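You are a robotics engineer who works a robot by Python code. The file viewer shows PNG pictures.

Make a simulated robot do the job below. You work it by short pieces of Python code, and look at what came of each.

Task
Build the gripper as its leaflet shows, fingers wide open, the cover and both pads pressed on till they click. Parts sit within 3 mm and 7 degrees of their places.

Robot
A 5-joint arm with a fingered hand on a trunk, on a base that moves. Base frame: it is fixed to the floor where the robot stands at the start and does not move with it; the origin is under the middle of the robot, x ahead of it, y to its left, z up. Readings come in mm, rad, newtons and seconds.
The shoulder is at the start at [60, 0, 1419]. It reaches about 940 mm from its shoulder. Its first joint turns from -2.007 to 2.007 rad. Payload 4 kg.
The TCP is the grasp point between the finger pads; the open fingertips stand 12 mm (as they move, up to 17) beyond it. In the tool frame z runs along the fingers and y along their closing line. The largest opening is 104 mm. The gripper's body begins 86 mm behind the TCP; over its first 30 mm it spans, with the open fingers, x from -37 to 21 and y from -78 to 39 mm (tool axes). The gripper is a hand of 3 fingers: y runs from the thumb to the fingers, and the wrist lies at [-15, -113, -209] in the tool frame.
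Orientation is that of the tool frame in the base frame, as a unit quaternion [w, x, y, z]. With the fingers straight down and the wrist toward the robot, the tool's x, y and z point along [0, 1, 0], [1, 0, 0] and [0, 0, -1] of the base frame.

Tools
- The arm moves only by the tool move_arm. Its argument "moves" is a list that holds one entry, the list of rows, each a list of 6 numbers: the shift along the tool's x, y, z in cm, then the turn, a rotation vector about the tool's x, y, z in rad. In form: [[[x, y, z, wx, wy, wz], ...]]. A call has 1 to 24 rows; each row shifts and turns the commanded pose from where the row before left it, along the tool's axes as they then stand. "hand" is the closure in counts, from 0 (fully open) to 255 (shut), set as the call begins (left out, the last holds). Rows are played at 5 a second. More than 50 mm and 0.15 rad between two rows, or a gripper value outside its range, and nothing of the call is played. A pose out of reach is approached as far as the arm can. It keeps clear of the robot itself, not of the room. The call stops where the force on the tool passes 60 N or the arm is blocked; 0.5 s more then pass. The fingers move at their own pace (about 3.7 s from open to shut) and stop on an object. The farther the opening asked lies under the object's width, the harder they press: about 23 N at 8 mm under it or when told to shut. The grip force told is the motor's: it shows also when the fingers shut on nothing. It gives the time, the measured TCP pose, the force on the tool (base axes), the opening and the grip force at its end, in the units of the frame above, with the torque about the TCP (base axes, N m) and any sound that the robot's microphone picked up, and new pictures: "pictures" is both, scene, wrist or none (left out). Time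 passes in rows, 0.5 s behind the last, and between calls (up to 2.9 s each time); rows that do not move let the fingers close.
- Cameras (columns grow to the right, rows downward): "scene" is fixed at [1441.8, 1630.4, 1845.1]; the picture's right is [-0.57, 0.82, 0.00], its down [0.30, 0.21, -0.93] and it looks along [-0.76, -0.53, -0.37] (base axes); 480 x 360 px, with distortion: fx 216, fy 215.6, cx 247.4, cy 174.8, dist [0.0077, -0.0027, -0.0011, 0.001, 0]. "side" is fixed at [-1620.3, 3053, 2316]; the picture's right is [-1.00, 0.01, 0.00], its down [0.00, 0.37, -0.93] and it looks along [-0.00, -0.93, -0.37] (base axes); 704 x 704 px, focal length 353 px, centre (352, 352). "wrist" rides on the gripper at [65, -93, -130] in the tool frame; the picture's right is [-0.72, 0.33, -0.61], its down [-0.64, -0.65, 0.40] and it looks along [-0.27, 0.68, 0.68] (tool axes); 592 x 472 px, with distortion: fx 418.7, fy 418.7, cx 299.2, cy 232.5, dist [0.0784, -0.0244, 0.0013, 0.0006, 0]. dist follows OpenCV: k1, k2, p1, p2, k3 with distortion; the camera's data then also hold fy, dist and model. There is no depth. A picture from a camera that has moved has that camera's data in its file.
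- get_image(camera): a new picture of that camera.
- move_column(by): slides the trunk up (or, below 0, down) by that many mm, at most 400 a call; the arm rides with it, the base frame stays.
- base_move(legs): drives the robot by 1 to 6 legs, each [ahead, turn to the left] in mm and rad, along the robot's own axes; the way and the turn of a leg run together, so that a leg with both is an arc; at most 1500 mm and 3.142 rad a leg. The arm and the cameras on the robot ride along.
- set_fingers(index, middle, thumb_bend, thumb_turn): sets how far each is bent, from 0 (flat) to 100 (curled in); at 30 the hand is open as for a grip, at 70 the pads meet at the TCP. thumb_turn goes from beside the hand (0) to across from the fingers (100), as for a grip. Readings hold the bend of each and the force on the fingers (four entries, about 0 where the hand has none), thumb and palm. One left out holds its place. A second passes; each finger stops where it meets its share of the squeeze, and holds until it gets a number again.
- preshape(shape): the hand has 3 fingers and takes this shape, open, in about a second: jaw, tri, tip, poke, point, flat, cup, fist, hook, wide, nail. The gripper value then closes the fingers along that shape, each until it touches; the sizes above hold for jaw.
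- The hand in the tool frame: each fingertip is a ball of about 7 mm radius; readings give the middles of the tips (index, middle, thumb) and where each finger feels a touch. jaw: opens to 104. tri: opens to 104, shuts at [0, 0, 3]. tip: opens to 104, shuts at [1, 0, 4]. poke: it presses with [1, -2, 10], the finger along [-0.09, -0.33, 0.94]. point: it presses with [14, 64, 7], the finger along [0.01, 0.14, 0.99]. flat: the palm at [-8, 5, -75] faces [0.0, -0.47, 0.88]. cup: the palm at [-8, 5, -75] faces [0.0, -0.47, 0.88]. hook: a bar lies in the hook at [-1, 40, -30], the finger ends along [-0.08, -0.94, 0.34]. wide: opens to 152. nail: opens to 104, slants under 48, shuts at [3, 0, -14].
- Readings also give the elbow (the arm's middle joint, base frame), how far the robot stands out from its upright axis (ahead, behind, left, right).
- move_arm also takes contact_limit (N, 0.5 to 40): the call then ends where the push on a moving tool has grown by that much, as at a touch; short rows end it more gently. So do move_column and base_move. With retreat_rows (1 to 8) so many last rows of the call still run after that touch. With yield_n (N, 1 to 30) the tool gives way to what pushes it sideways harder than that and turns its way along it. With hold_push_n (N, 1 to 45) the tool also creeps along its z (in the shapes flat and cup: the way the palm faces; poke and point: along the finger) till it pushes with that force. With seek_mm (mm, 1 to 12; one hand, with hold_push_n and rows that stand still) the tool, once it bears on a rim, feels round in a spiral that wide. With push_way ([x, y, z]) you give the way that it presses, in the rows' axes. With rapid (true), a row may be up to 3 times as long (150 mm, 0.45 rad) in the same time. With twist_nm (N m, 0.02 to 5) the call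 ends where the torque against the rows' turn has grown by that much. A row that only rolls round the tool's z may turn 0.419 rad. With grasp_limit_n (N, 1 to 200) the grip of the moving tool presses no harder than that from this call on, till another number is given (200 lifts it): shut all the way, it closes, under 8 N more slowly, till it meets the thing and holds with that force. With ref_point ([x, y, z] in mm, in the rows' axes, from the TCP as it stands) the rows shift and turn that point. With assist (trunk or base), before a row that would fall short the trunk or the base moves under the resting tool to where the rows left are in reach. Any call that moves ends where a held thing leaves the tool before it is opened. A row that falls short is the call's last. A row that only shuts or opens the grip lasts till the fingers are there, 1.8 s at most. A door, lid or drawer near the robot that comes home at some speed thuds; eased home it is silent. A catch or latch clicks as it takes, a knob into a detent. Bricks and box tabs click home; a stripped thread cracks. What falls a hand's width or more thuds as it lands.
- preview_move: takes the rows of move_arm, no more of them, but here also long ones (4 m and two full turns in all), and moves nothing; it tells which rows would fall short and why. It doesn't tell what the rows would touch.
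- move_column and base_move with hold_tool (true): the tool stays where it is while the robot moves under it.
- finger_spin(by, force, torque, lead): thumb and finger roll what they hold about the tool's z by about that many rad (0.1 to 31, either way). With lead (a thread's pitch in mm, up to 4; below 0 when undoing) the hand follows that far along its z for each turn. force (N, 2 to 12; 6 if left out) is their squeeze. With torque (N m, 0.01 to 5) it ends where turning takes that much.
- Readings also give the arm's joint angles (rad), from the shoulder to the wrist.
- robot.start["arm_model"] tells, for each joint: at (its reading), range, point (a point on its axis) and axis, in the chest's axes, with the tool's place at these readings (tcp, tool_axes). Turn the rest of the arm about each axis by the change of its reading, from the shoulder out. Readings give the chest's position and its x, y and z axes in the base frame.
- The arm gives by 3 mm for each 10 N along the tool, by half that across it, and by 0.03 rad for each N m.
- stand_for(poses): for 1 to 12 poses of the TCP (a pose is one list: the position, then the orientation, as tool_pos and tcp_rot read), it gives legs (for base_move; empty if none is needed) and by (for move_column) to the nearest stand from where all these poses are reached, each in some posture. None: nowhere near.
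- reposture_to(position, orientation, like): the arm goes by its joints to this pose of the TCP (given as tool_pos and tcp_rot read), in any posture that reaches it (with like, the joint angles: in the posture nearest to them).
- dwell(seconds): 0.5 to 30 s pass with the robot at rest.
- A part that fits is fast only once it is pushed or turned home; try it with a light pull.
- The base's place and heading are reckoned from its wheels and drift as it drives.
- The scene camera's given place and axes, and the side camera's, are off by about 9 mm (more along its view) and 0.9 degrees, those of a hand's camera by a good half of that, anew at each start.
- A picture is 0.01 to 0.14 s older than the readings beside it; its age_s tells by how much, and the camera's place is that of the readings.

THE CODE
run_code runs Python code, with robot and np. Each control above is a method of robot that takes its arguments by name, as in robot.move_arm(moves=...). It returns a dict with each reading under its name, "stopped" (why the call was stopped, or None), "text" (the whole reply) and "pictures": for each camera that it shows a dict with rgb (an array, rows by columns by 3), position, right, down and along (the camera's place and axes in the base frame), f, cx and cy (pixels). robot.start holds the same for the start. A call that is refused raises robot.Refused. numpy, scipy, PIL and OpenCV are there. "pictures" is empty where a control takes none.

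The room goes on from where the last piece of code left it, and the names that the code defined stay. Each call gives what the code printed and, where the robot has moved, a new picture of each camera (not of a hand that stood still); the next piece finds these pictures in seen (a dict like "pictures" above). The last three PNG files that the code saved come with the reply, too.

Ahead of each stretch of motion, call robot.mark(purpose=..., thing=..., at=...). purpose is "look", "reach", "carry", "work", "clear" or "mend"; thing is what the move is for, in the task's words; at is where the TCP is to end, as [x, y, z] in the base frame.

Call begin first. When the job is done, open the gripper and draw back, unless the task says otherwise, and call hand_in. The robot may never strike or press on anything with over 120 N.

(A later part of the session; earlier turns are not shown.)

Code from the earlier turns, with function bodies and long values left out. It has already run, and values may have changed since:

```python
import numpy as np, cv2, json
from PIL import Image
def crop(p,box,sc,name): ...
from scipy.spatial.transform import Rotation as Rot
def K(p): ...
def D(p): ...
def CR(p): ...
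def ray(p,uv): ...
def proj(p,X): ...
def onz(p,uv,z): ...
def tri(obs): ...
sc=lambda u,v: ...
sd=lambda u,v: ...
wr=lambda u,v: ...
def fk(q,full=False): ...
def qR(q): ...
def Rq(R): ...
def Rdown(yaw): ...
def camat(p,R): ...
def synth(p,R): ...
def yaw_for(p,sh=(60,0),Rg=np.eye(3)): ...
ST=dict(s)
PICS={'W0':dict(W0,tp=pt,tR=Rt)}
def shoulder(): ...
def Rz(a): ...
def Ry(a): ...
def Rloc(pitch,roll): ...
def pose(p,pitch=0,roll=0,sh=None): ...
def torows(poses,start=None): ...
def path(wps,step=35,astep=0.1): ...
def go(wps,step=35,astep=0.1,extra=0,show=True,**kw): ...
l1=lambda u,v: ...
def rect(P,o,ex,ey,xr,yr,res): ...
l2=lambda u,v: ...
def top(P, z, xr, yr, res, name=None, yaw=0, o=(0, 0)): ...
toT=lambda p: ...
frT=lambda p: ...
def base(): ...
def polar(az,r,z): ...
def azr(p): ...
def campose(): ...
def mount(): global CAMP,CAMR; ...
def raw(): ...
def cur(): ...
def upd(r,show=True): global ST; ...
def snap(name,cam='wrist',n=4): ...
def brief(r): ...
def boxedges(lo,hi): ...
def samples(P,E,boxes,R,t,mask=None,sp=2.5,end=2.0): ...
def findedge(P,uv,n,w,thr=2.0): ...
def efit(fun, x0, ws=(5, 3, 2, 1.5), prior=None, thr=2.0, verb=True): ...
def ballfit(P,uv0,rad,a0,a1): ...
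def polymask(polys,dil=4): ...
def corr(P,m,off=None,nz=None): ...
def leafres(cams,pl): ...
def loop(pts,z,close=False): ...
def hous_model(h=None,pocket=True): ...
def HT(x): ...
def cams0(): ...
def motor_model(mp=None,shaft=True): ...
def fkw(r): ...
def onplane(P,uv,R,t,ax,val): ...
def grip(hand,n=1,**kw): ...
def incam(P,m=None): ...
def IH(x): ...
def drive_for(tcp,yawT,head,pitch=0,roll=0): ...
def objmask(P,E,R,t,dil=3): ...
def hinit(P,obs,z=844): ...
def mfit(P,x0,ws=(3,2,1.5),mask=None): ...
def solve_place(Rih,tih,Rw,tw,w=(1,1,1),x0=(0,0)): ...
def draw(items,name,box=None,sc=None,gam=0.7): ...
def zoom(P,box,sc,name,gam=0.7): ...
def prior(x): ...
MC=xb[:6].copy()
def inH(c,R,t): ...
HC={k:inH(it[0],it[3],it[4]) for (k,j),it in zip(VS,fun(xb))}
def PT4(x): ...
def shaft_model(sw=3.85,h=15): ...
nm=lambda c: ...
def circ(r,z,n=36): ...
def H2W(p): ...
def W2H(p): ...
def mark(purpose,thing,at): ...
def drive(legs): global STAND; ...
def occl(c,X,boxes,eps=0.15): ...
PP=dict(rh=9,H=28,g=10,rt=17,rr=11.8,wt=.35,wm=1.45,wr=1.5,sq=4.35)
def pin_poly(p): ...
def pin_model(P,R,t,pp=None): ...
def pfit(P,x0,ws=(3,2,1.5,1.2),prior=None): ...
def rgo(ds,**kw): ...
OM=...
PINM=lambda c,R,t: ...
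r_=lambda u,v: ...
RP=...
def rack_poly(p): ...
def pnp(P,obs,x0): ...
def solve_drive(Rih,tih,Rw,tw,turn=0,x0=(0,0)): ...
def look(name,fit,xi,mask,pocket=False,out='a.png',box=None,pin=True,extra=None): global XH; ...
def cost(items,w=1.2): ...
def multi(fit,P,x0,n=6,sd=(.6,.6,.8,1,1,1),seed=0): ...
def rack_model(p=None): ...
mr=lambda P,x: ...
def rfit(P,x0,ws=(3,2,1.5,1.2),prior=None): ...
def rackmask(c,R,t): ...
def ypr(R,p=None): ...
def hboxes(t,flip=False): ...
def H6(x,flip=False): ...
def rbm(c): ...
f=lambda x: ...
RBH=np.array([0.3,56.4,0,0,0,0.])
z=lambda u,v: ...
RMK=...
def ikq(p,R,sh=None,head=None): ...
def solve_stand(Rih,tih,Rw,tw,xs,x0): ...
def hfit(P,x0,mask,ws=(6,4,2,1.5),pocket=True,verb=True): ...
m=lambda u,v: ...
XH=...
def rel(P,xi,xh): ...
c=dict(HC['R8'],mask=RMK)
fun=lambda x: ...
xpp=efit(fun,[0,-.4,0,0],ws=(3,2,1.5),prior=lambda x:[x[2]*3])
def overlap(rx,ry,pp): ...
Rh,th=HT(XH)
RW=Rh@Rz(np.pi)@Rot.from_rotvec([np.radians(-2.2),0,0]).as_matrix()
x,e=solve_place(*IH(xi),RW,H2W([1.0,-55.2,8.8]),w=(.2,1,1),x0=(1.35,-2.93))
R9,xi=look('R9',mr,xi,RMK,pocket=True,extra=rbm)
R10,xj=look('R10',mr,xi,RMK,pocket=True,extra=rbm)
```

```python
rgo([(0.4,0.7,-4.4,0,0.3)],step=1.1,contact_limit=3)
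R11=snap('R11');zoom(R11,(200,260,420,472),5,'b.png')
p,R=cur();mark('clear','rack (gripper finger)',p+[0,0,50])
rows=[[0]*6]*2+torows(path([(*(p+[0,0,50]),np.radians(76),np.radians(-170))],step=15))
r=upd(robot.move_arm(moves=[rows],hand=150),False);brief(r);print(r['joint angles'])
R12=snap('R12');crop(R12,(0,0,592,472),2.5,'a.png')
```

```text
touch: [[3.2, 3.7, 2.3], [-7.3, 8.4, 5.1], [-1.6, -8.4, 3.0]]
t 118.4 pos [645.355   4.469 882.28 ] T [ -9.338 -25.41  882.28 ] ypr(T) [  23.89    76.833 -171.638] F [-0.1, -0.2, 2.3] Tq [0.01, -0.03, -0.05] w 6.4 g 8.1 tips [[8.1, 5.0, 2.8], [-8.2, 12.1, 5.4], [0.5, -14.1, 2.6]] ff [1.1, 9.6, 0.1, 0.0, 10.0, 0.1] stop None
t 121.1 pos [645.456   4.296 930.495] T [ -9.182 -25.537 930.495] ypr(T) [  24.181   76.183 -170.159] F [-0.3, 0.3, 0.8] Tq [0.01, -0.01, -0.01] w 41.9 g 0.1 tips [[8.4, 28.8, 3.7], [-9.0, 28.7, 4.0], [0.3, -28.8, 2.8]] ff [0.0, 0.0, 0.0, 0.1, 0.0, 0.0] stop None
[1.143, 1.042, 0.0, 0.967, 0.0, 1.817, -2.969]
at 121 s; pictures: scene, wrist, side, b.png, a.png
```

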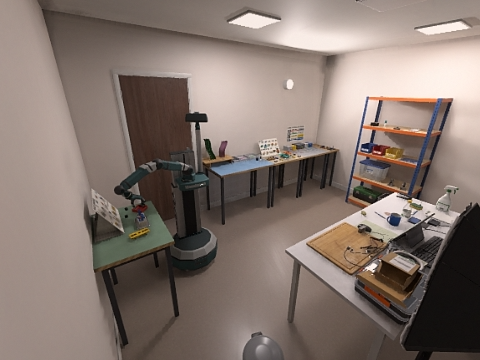

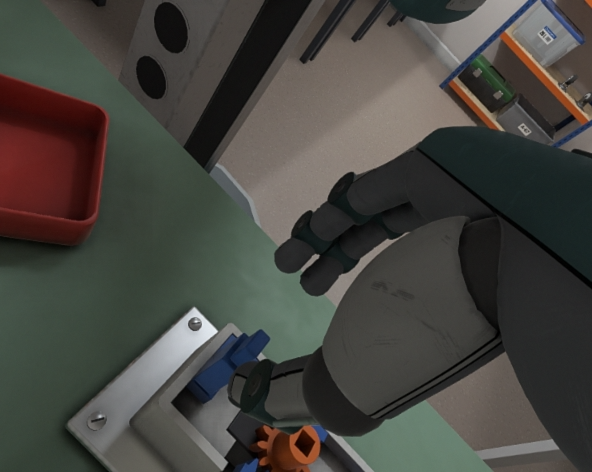

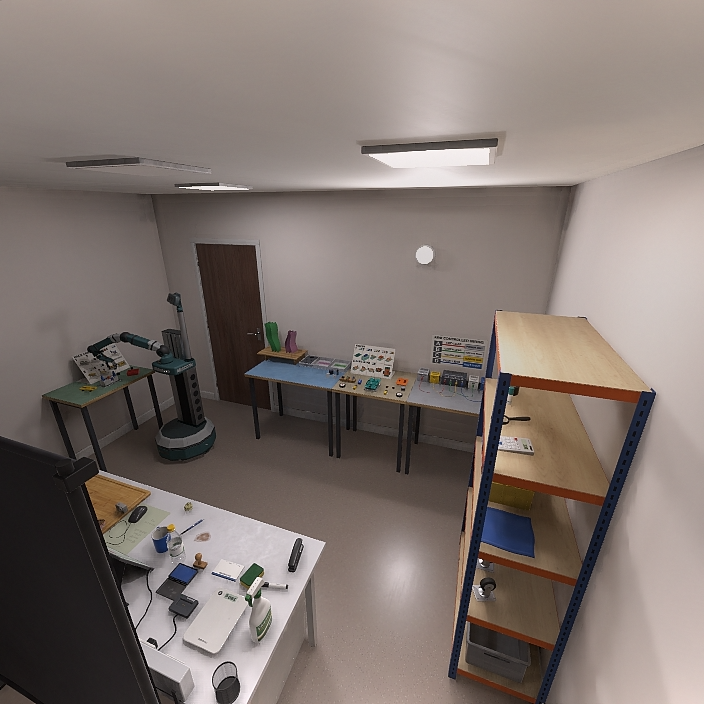

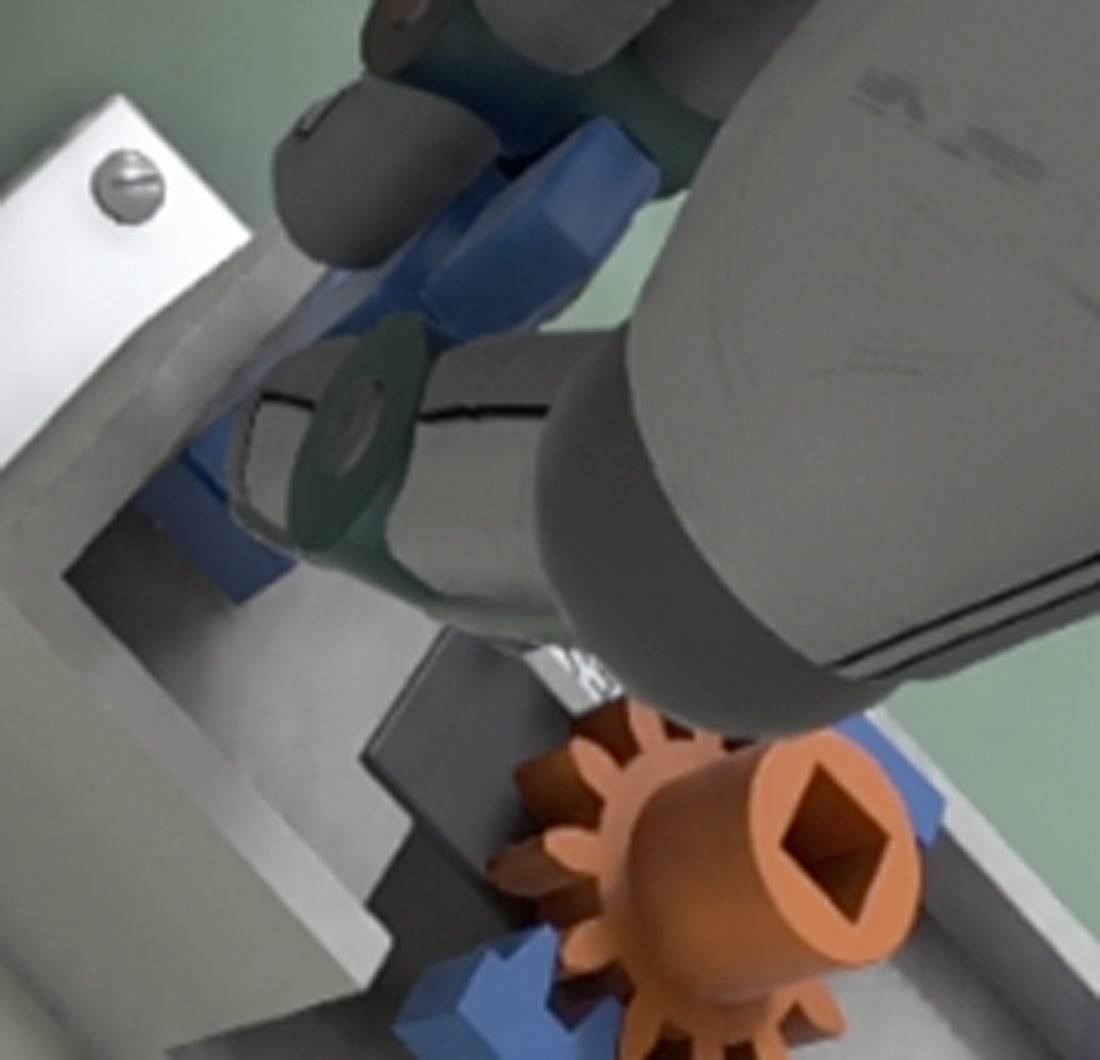

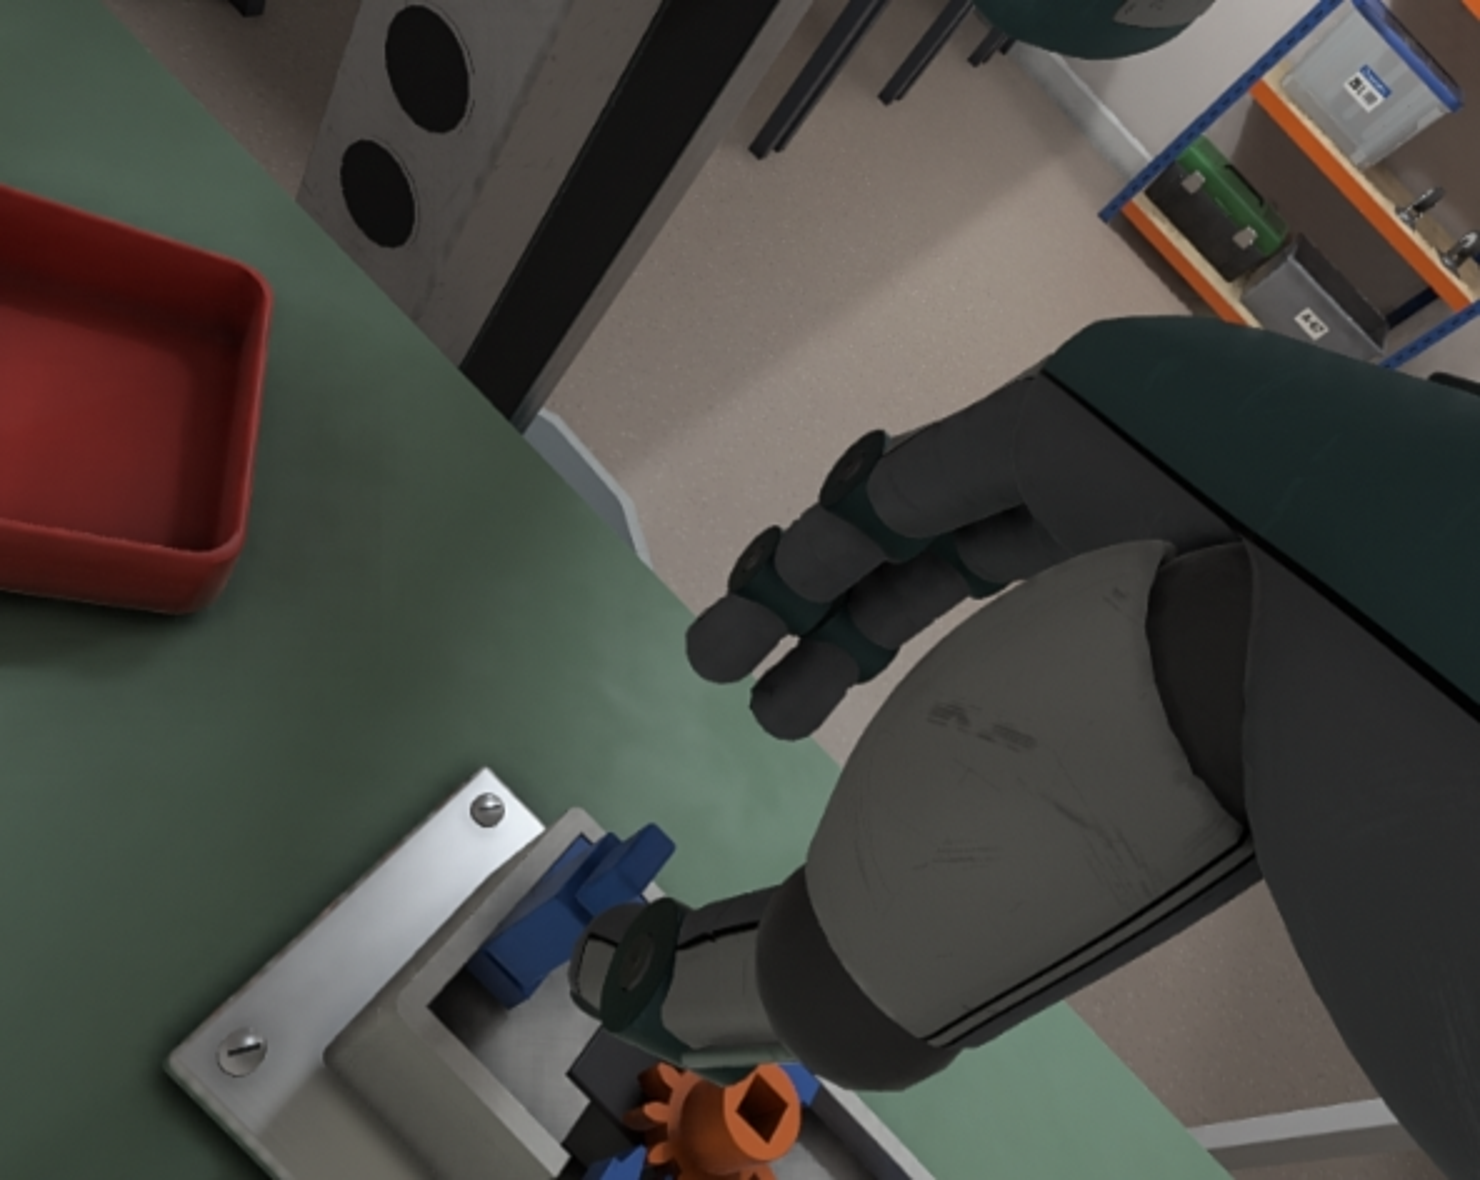

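```python
RAH=np.array([0,-56,0,0,0,0.])
def ram(c): Rh,th=HT(XH);R,t=H6(RAH,True);return rackmask(c,Rh@R,th+Rh@t)
c=corr(R12,MC);XH,it2=hfit(R12,XH,OM|PINM(c,*HT(XH))|rbm(c)|ram(c),ws=(4,3,2,1.5));HC['R12']=dict(inH(it2[0][0],*HT(XH)),mask=OM|objmask(c,circ(9.2,10)+circ(9.2,28),*HT(XH),dil=2))
E,B=rack_model();B=B+hboxes(RAH[:3],True)
fun=lambda x:[(HC['R12'],E,B,*H6(x,True))]
x=efit(fun,RAH,ws=(3,2,1.5));draw(fun(x),'a.png')
CP=dict(ox=29,oy=67.8,th=9,sx=10.3,s0=20,s1=62.5,rh=10.3);CK=list(CP)
def cover_model(p=None):
    p=CP if p is None else p;ox,oy,t,sx,s0,s1,rh=[p[k] for k in CK];E=[];cr=3
    for z in(0,t):
        for sg in(1,-1):
            E+=loop([(sg*ox,-oy+cr),(sg*ox,oy-cr)],z)+loop([(-ox+cr,sg*oy),(ox-cr,sg*oy)],z)+loop([(-sx,sg*s0),(sx,sg*s0),(sx,sg*s1),(-sx,sg*s1)],z,True)
    E+=circ(rh,t,24);B=[]
    for sg in(1,-1):
        for a,b in[((sg*sx,-oy,0),(sg*ox,oy,t)),((-ox,sg*s1,0),(ox,sg*oy,t)),((-ox,sg*rh,0),(ox,sg*s0,t))]: B.append((np.minimum(a,b),np.maximum(a,b)))
    return E,B
m=lambda u,v:(u/2.5-.3,v/2.5-.3)
pts=[tri([(HC['R1'],m(*a)),(HC['N1'],m(*b))])[0] for a,b in[((278,430),(164,251)),((398,297),(270,119)),((450,351),(330,169)),((303,366),(179,187)),((361,420),(247,240)),((190,442),(76,264)),((254,506),(152,321))]];print(np.array(pts))
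def fun(x):
    cm=cover_model(dict(zip(CK,x[4:])));return [(nm(HC[k]),*cm,*PT4(x)) for k in('R1','N1','Q6','Q9','L2','Q1')]
x0=np.r_[pts[0]-[0,0,9],-79.5,[CP[k] for k in CK]]
xc=efit(fun,x0,ws=(4,3,2,1.5),prior=lambda x:(x[4:]-x0[4:])/5);draw(fun(xc)[:1],'b.png');draw(fun(xc)[-1:],'c.png')
```

```text
fit [-12.38   32.877 844.546   3.797] 
 sd [0.196 0.048 0.368 0.06 ] n 137 rms 0.163
fit [  1.469 -56.216   4.242   0.238   1.075  -0.514] 
 sd [0.349 0.145 0.794 0.155 0.214 0.247] n 106 rms 0.227
a.png (170, 313, 342, 459) 7
[[ 48.987 168.421 -22.866]
 [109.767 189.983 -23.209]
 [109.662 169.093 -19.567]
 [ 63.855 179.493 -18.594]
 [ 71.177 162.48  -23.067]
 [ 27.945 173.467 -22.308]
 [ 29.752 153.919 -21.156]]
fit [ 48.66  167.936 -29.878 -79.093  28.985  67.922   7.81    9.725  20.05   62.783   9.63 ] 
 sd [0.047 0.023 0.062 0.012 0.013 0.027 0.037 0.012 0.031 0.035 0.033] n 2620 rms 0.146
b.png (0, 81, 214, 294) 6
c.png (31, 0, 221, 102) 6
at 121 s; pictures: a.png, b.png, c.png
```

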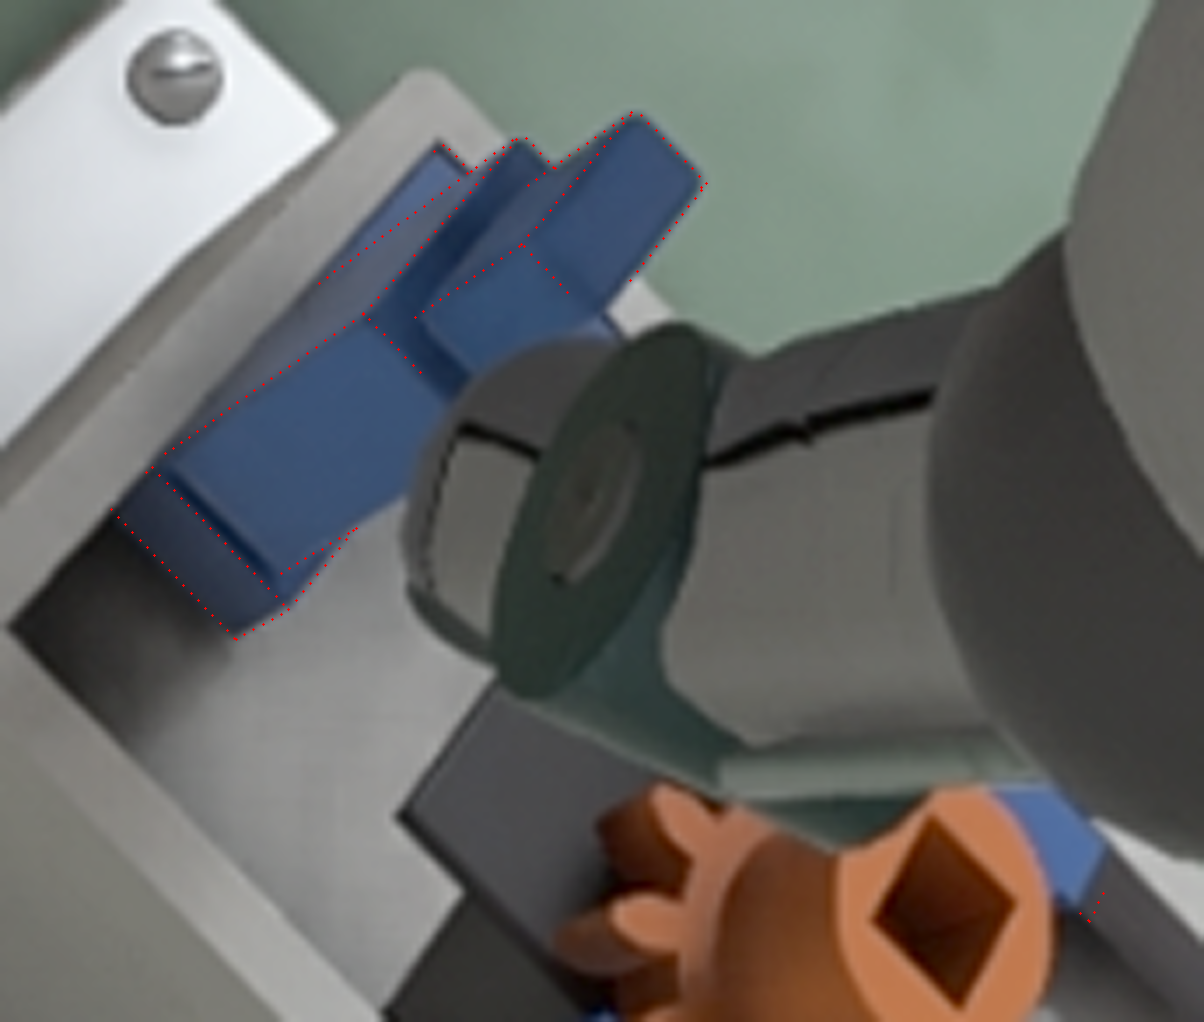

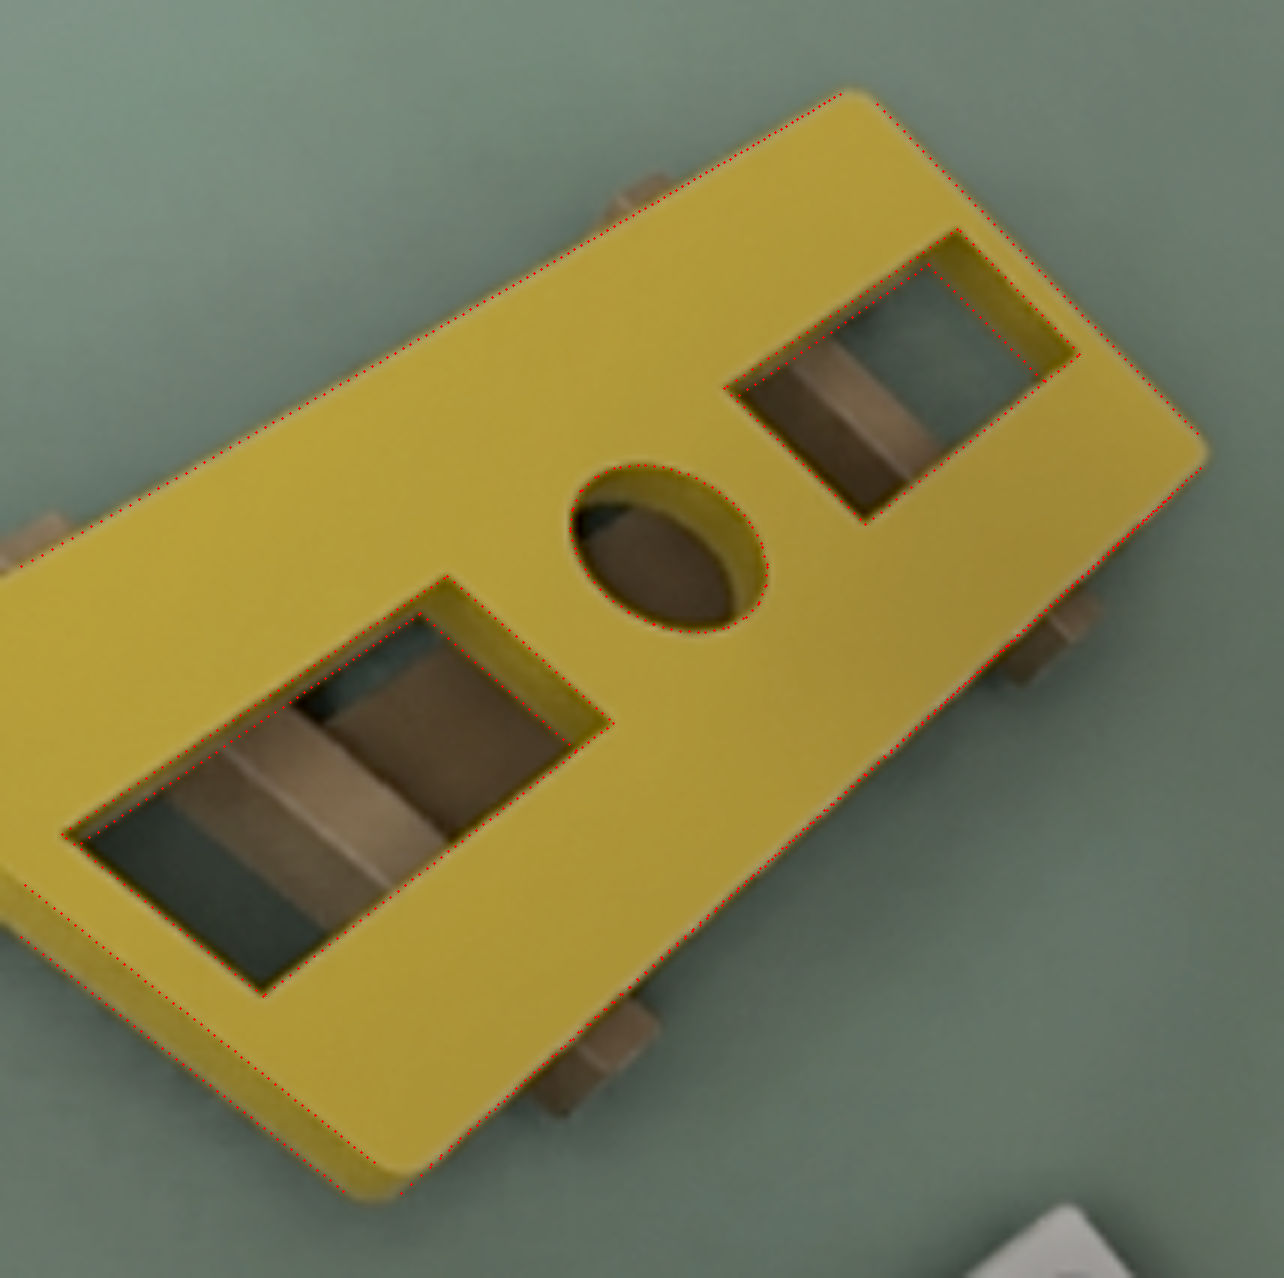

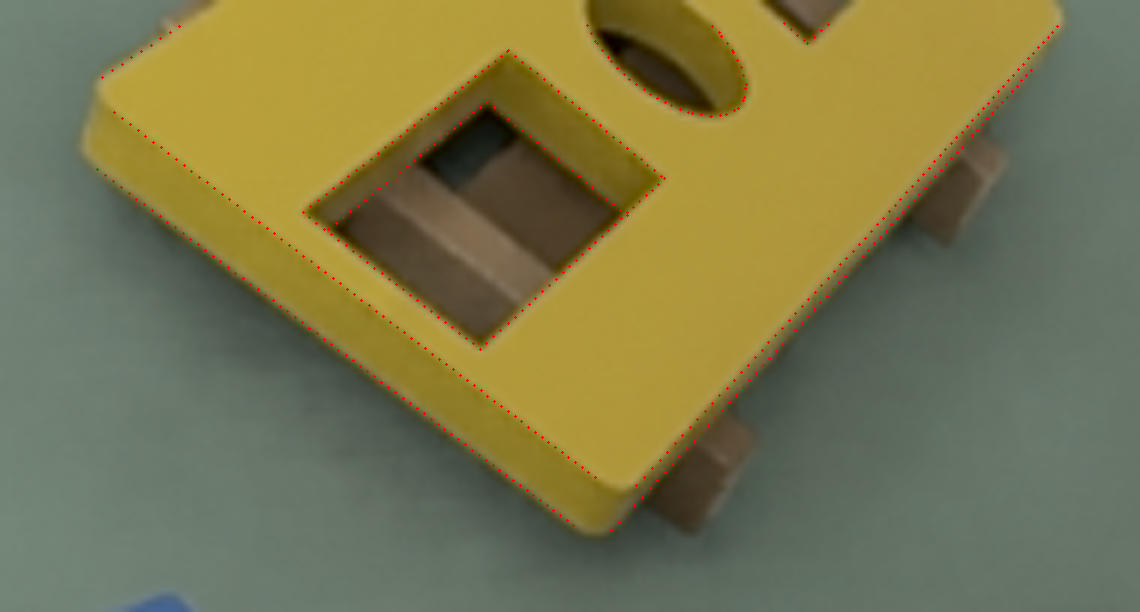

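```python
CP.update(dict(zip(CK,xc[4:])));COV=xc[:4].copy()
mark('reach','cover',H2W(COV[:3]+[0,0,7]))
ps=path([(*H2W([-20,-68,115]),np.radians(68),np.radians(-150),30),(*H2W([-85,-125,105]),0,0,30)],astep=0.145)
rows=torows(ps);print(len(rows),max(np.linalg.norm(r[3:]) for r in rows))
r=upd(robot.move_arm(moves=[rows],rapid=True),False);brief(r)
C0=snap('C0');crop(C0,(0,0,592,472),2.5,'a.png')
```

```text
23 0.15696714167934037
t 126.2 pos [544.856 -39.457 952.148] T [ -88.089 -101.75   952.148] ypr(T) [14.732 -0.009 -0.918] F [0.3, 0.1, 0.4] Tq [-0.01, 0.03, -0.01] w 41.9 g 0.1 tips [[8.4, 28.8, 3.7], [-9.0, 28.7, 4.0], [0.3, -28.8, 2.8]] ff [0.0, 0.0, 0.0, 0.0, 0.0, 0.0] stop None
at 126 s; pictures: scene, wrist, side, a.png
```

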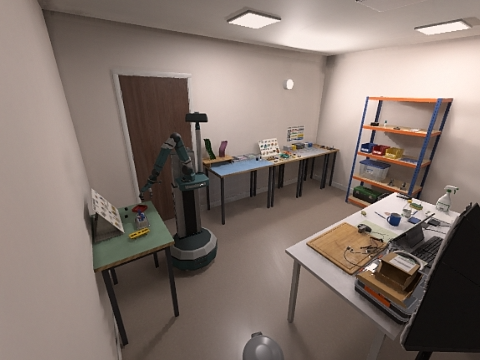

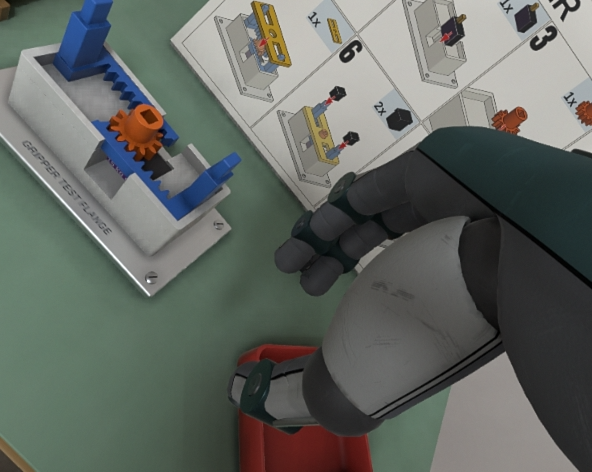

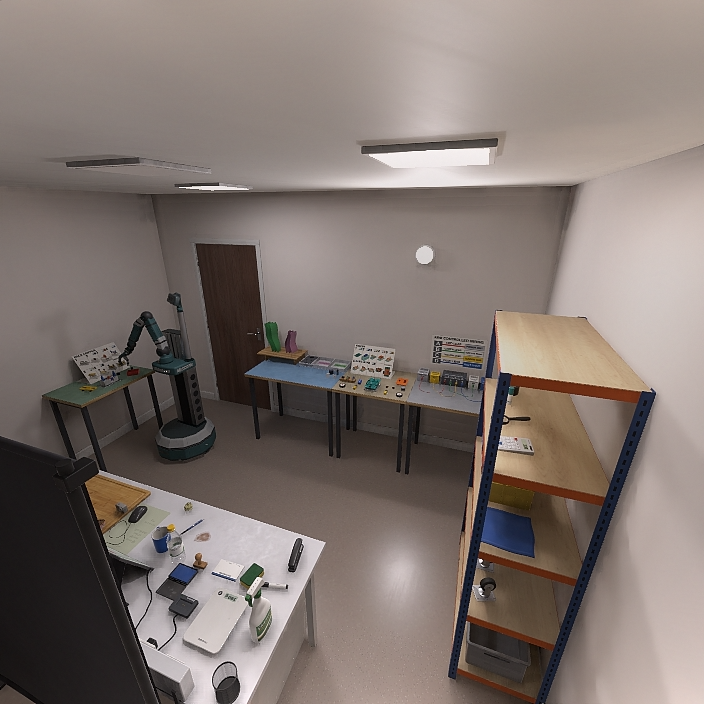

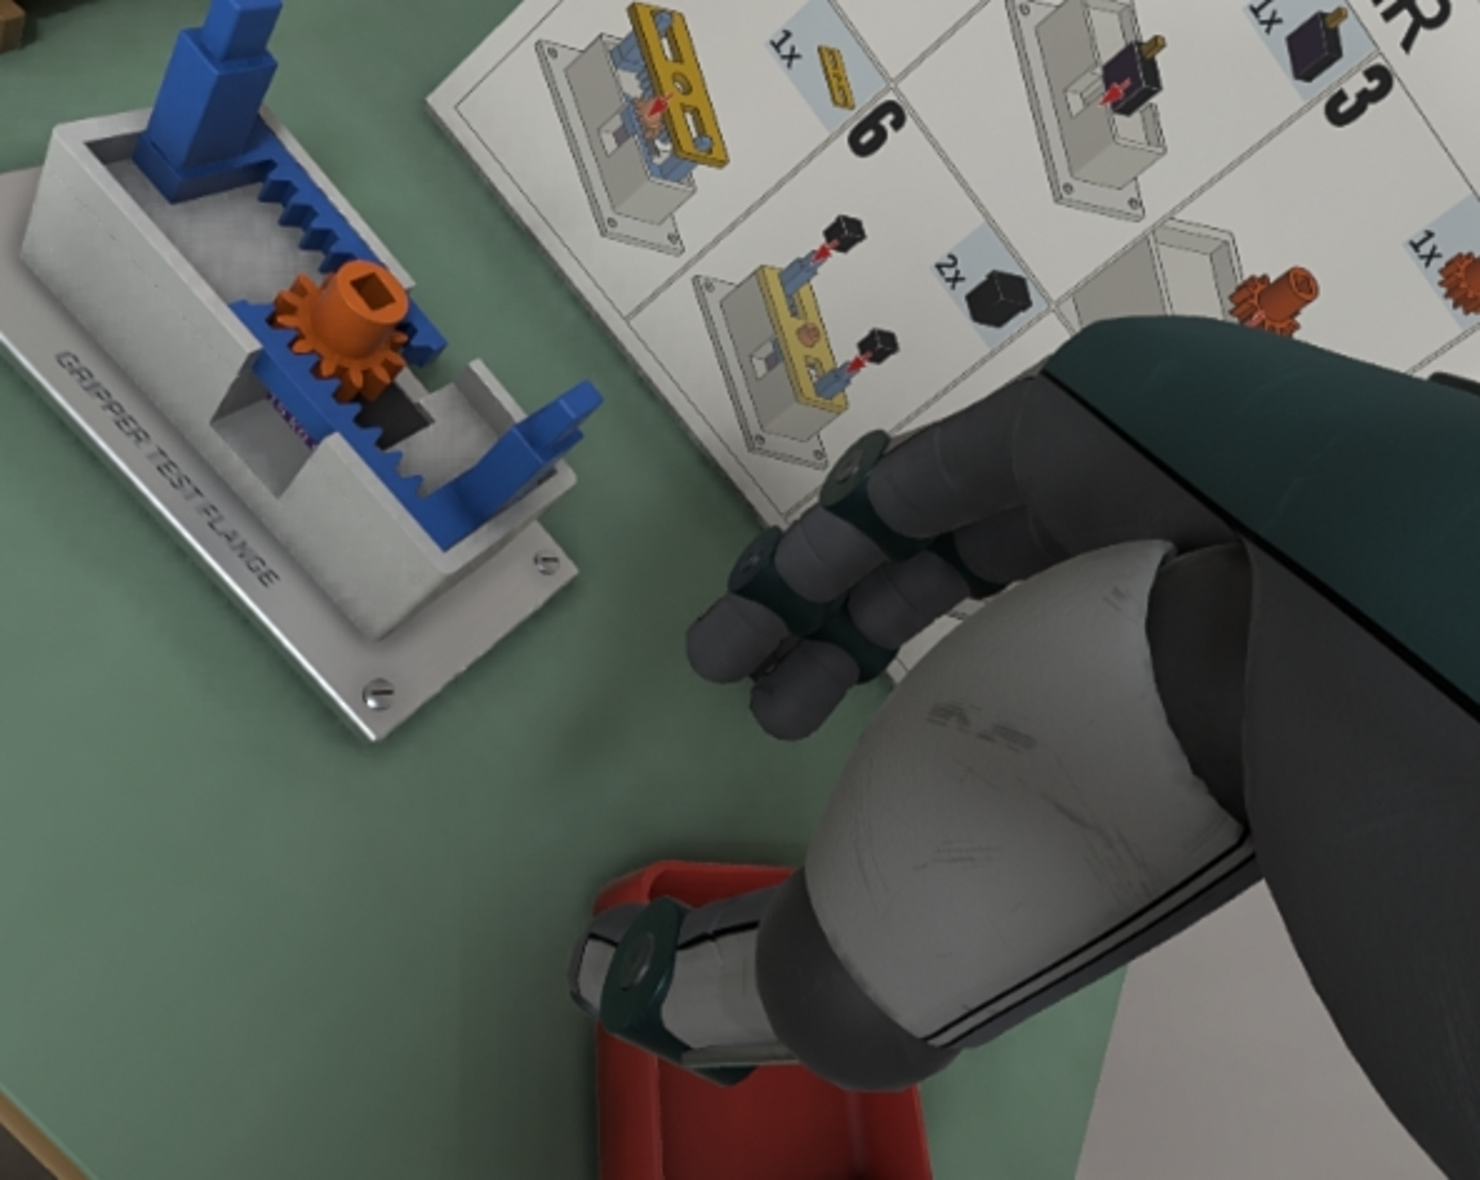

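```python
P=snap('C0b');Image.fromarray(P['rgb']).resize((1184,944),Image.BICUBIC).save('a.png')
S=snap('SC0','scene');Image.fromarray(S['rgb']).resize((1440,1080),Image.BICUBIC).save('b.png')
S2=snap('SD0','side');Image.fromarray(S2['rgb']).resize((1408,1408),Image.BICUBIC).save('c.png')
print(ST.keys()); print(ST['text'])
```

```text
dict_keys(['stopped', 'text', 't', 'tool_pos', 'tcp_rot', 'ft_force', 'wrist_torque', 'grip_width', 'grasp_force', 'shape', 'bend', 'finger forces', 'fingertips', 'joint angles', 'elbow', 'trunk travel left (down, up)', 'robot x, y, heading', 'stands out', 'chest position', 'chest axes', 'pictures', 'arm_model', "joints allow a turn about the tool's z of", 'cut short', 'mean force', 'touch', 'stopped in row 5', 'stopped in row 6', 'stopped in row 16'])
t: 126.2
tool_pos: [544.9, -39.3, 952.2]
tcp_rot: [0.004, 0.737, 0.676, -0.004]
ft_force: [0.3, 0.1, 0.4]
wrist_torque: [-0.01, 0.03, -0.01]
grip_width: 41.9
grasp_force: 0.1
shape: tri
bend: [53.0, 53.0, 54.0, 100.0]
finger forces: [0.0, 0.0, 0.0, 0.0, 0.0, 0.0]
fingertips: [[8.4, 28.8, 3.7], [-9.0, 28.7, 4.0], [0.3, -28.8, 2.8]]
joint angles: [1.309, 0.159, 0.0, 2.416, 0.0, -0.079, -0.016]
elbow: [209.3, -21.0, 1438.3]
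joints allow a turn about the tool's z of: [0.0, 0.0]
trunk travel left (down, up): [-624.0, 366.0]
robot x, y, heading: [94.4, -66.6, 1.208]
stands out: [286.0, 286.0, 326.0, 474.0]
chest position: [97.6, -67.1, 1111.0]
chest axes: [[0.3549, 0.9349, -0.0001], [-0.9349, 0.3549, 0.0002], [0.0002, 0.0, 1.0]]
at 126 s; pictures: a.png, b.png, c.png
```

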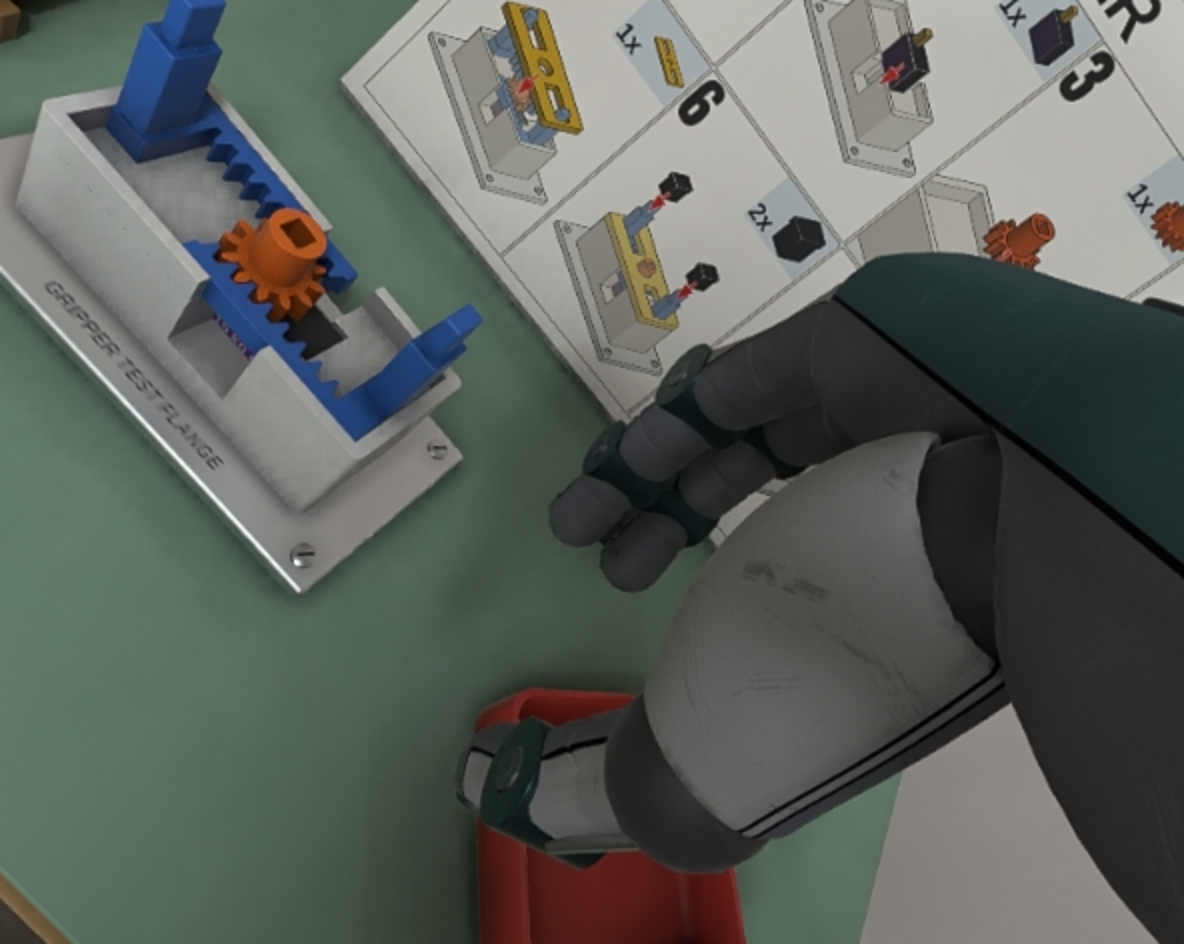

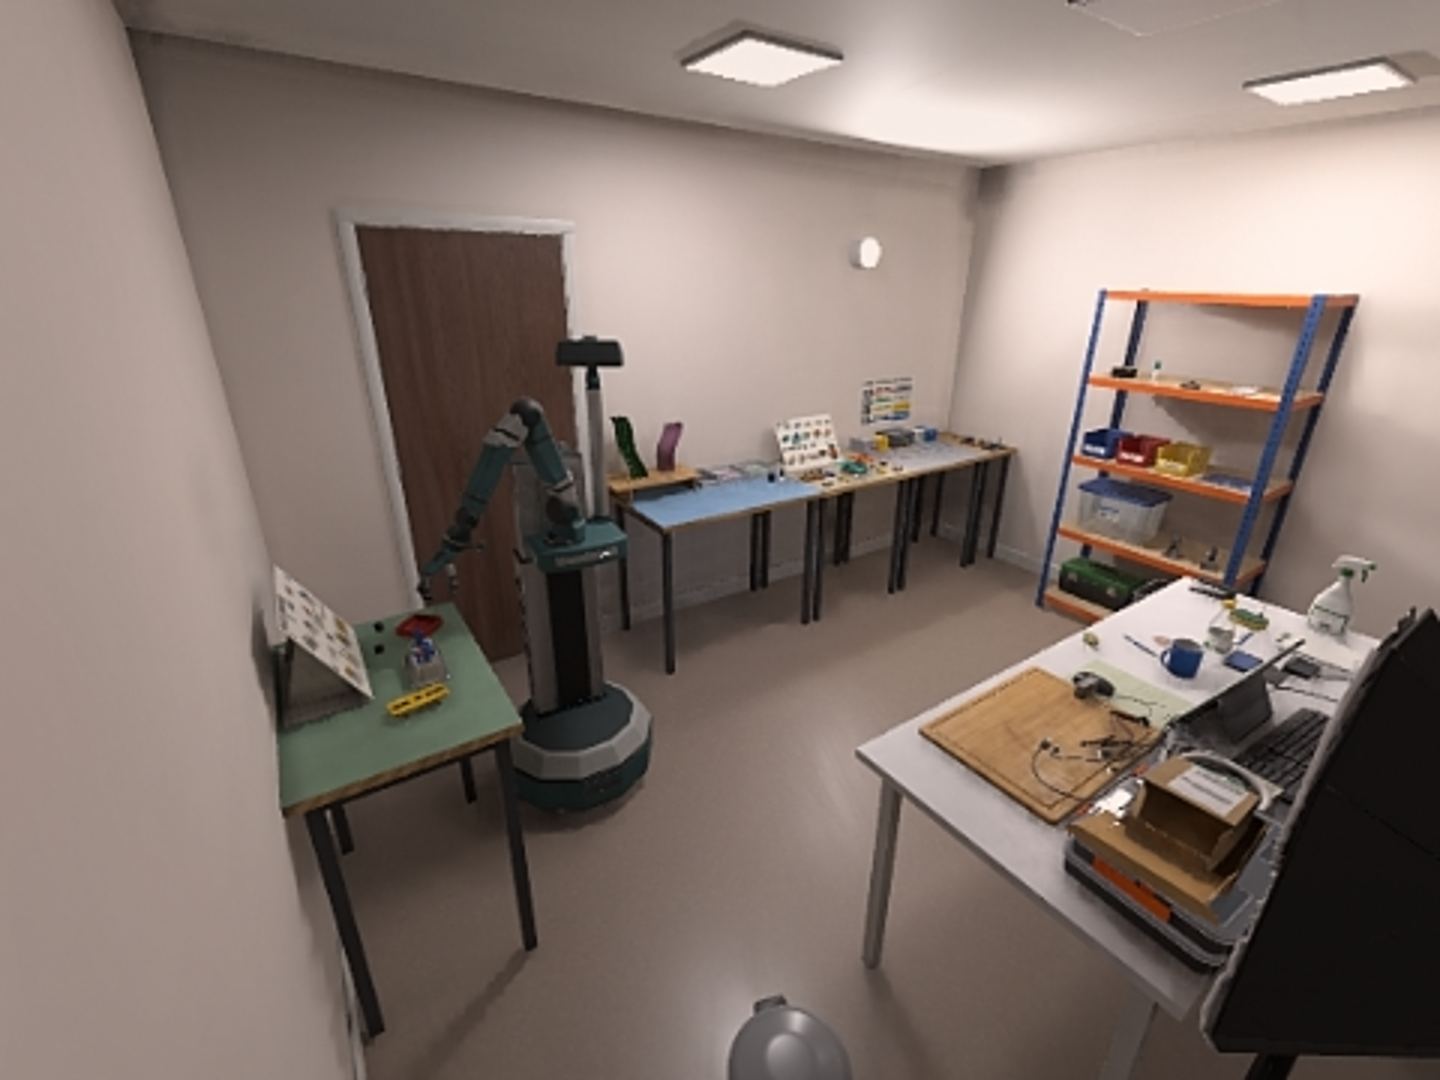

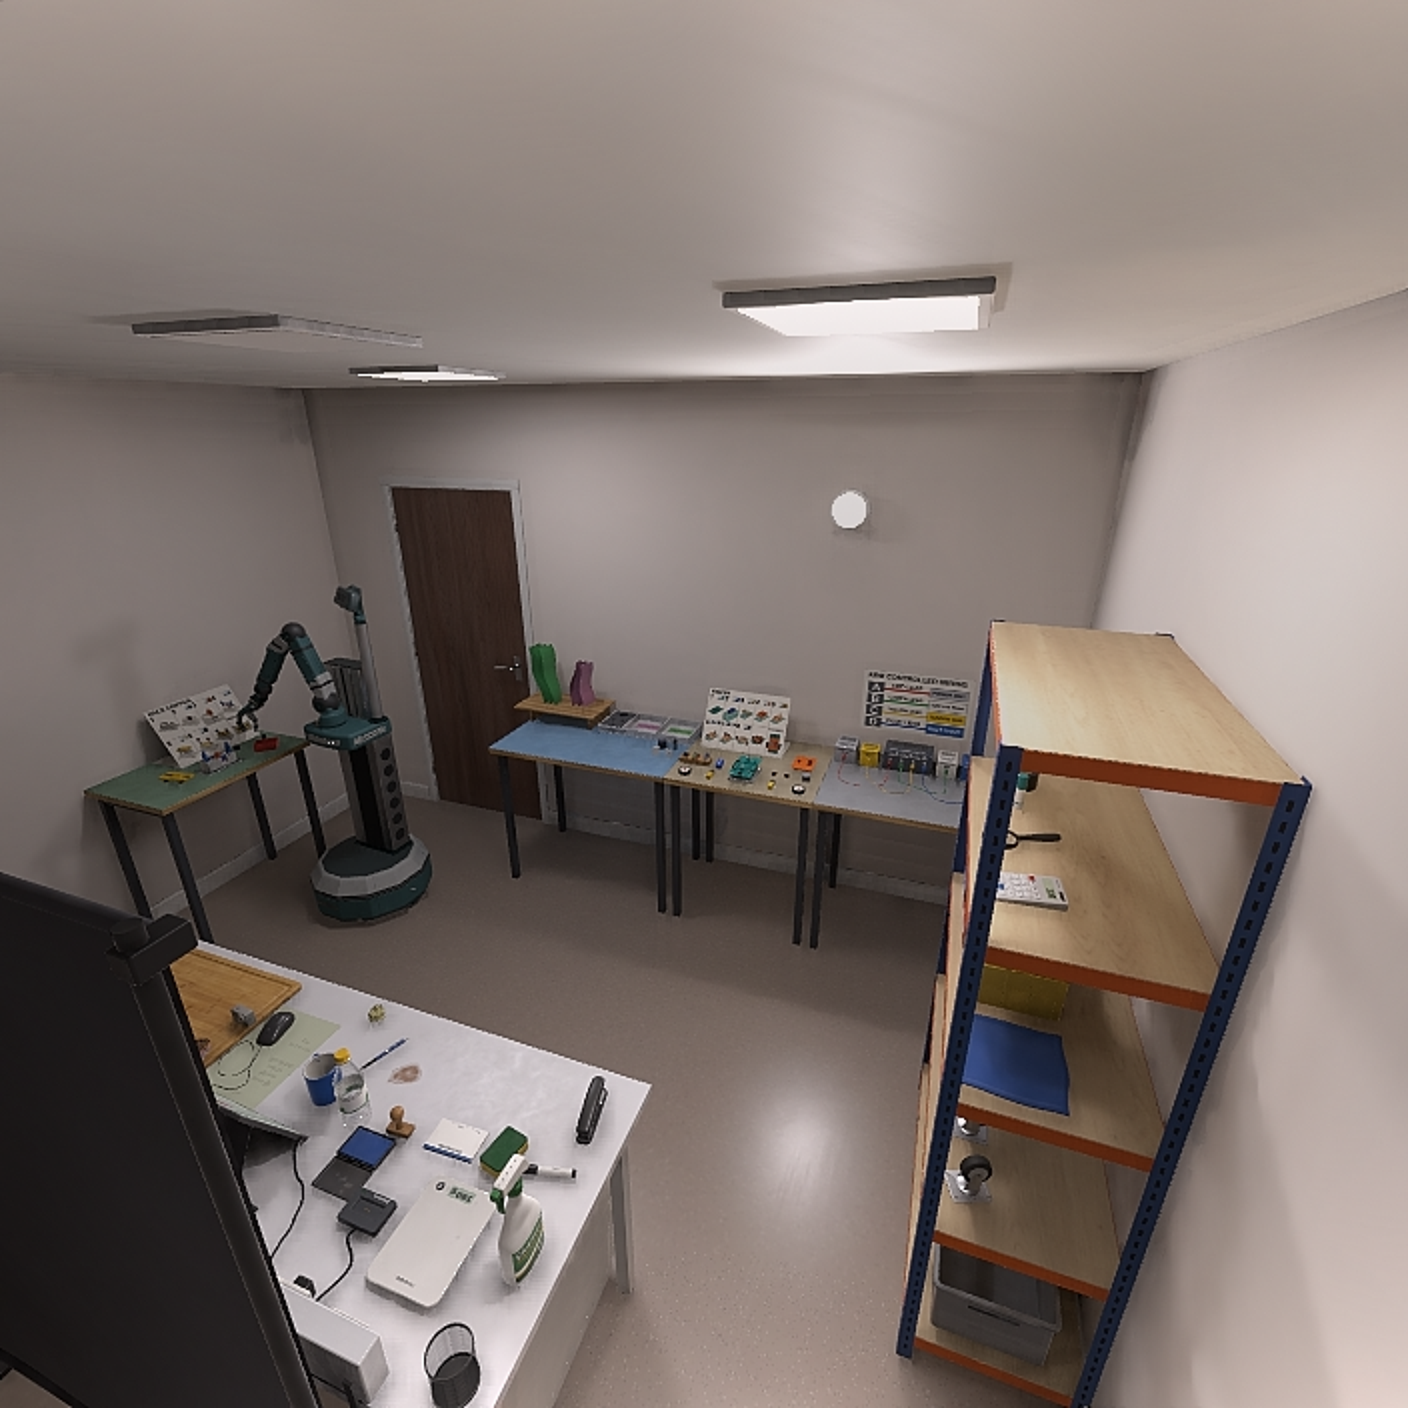

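```python
P=PICS['C0b'];c=corr(P,MC)
mm=OM|PINM(c,*HT(XH))|rbm(c)|ram(c)
XH,it=hfit(P,XH,mm,ws=(5,3,2,1.5),pocket=False)
cH=inH(corr(dict(P,mask=OM|PINM(c,*HT(XH))),MC),*HT(XH));HC['C0']=cH
E,B=rack_model()
draw(it+[(cH,E,B,*H6(RBH)),(cH,E,B,*H6(RAH,True))],'a.png',box=(0,0,260,310),sc=4)
print(RP)
```

```text
fit [-12.373  30.323 846.204   3.653] 
 sd [0.133 0.075 0.162 0.057] n 199 rms 0.136
a.png (0, 0, 260, 310) 4
{'fx0': np.float64(-9.848209414187515), 'xb': np.float64(24.00033262170921), 'fw': np.float64(7.976410457505995), 'hb': np.float64(9.781269556370377), 'xr': np.float64(18.168071922691365), 'xt': np.float64(13.027655784415357), 'yl': np.float64(-71.80431484792626), 'y0': np.float64(-12.727362544431266), 'wr': np.float64(2.3899269162027172), 'wt': np.float64(0.7448373982503436), 'px': np.float64(8.489604725128098), 'py': np.float64(5.89763575332544), 'hp': np.float64(44.05945888547028), 'gx': np.float64(6.141162244436375), 'gy': np.float64(3.2755544459354735), 'hg': np.float64(59.310803082433985), 'pit': np.float64(7.849763447981429), 'fo': np.float64(5.936004179283603)}
at 126 s; pictures: a.png
```

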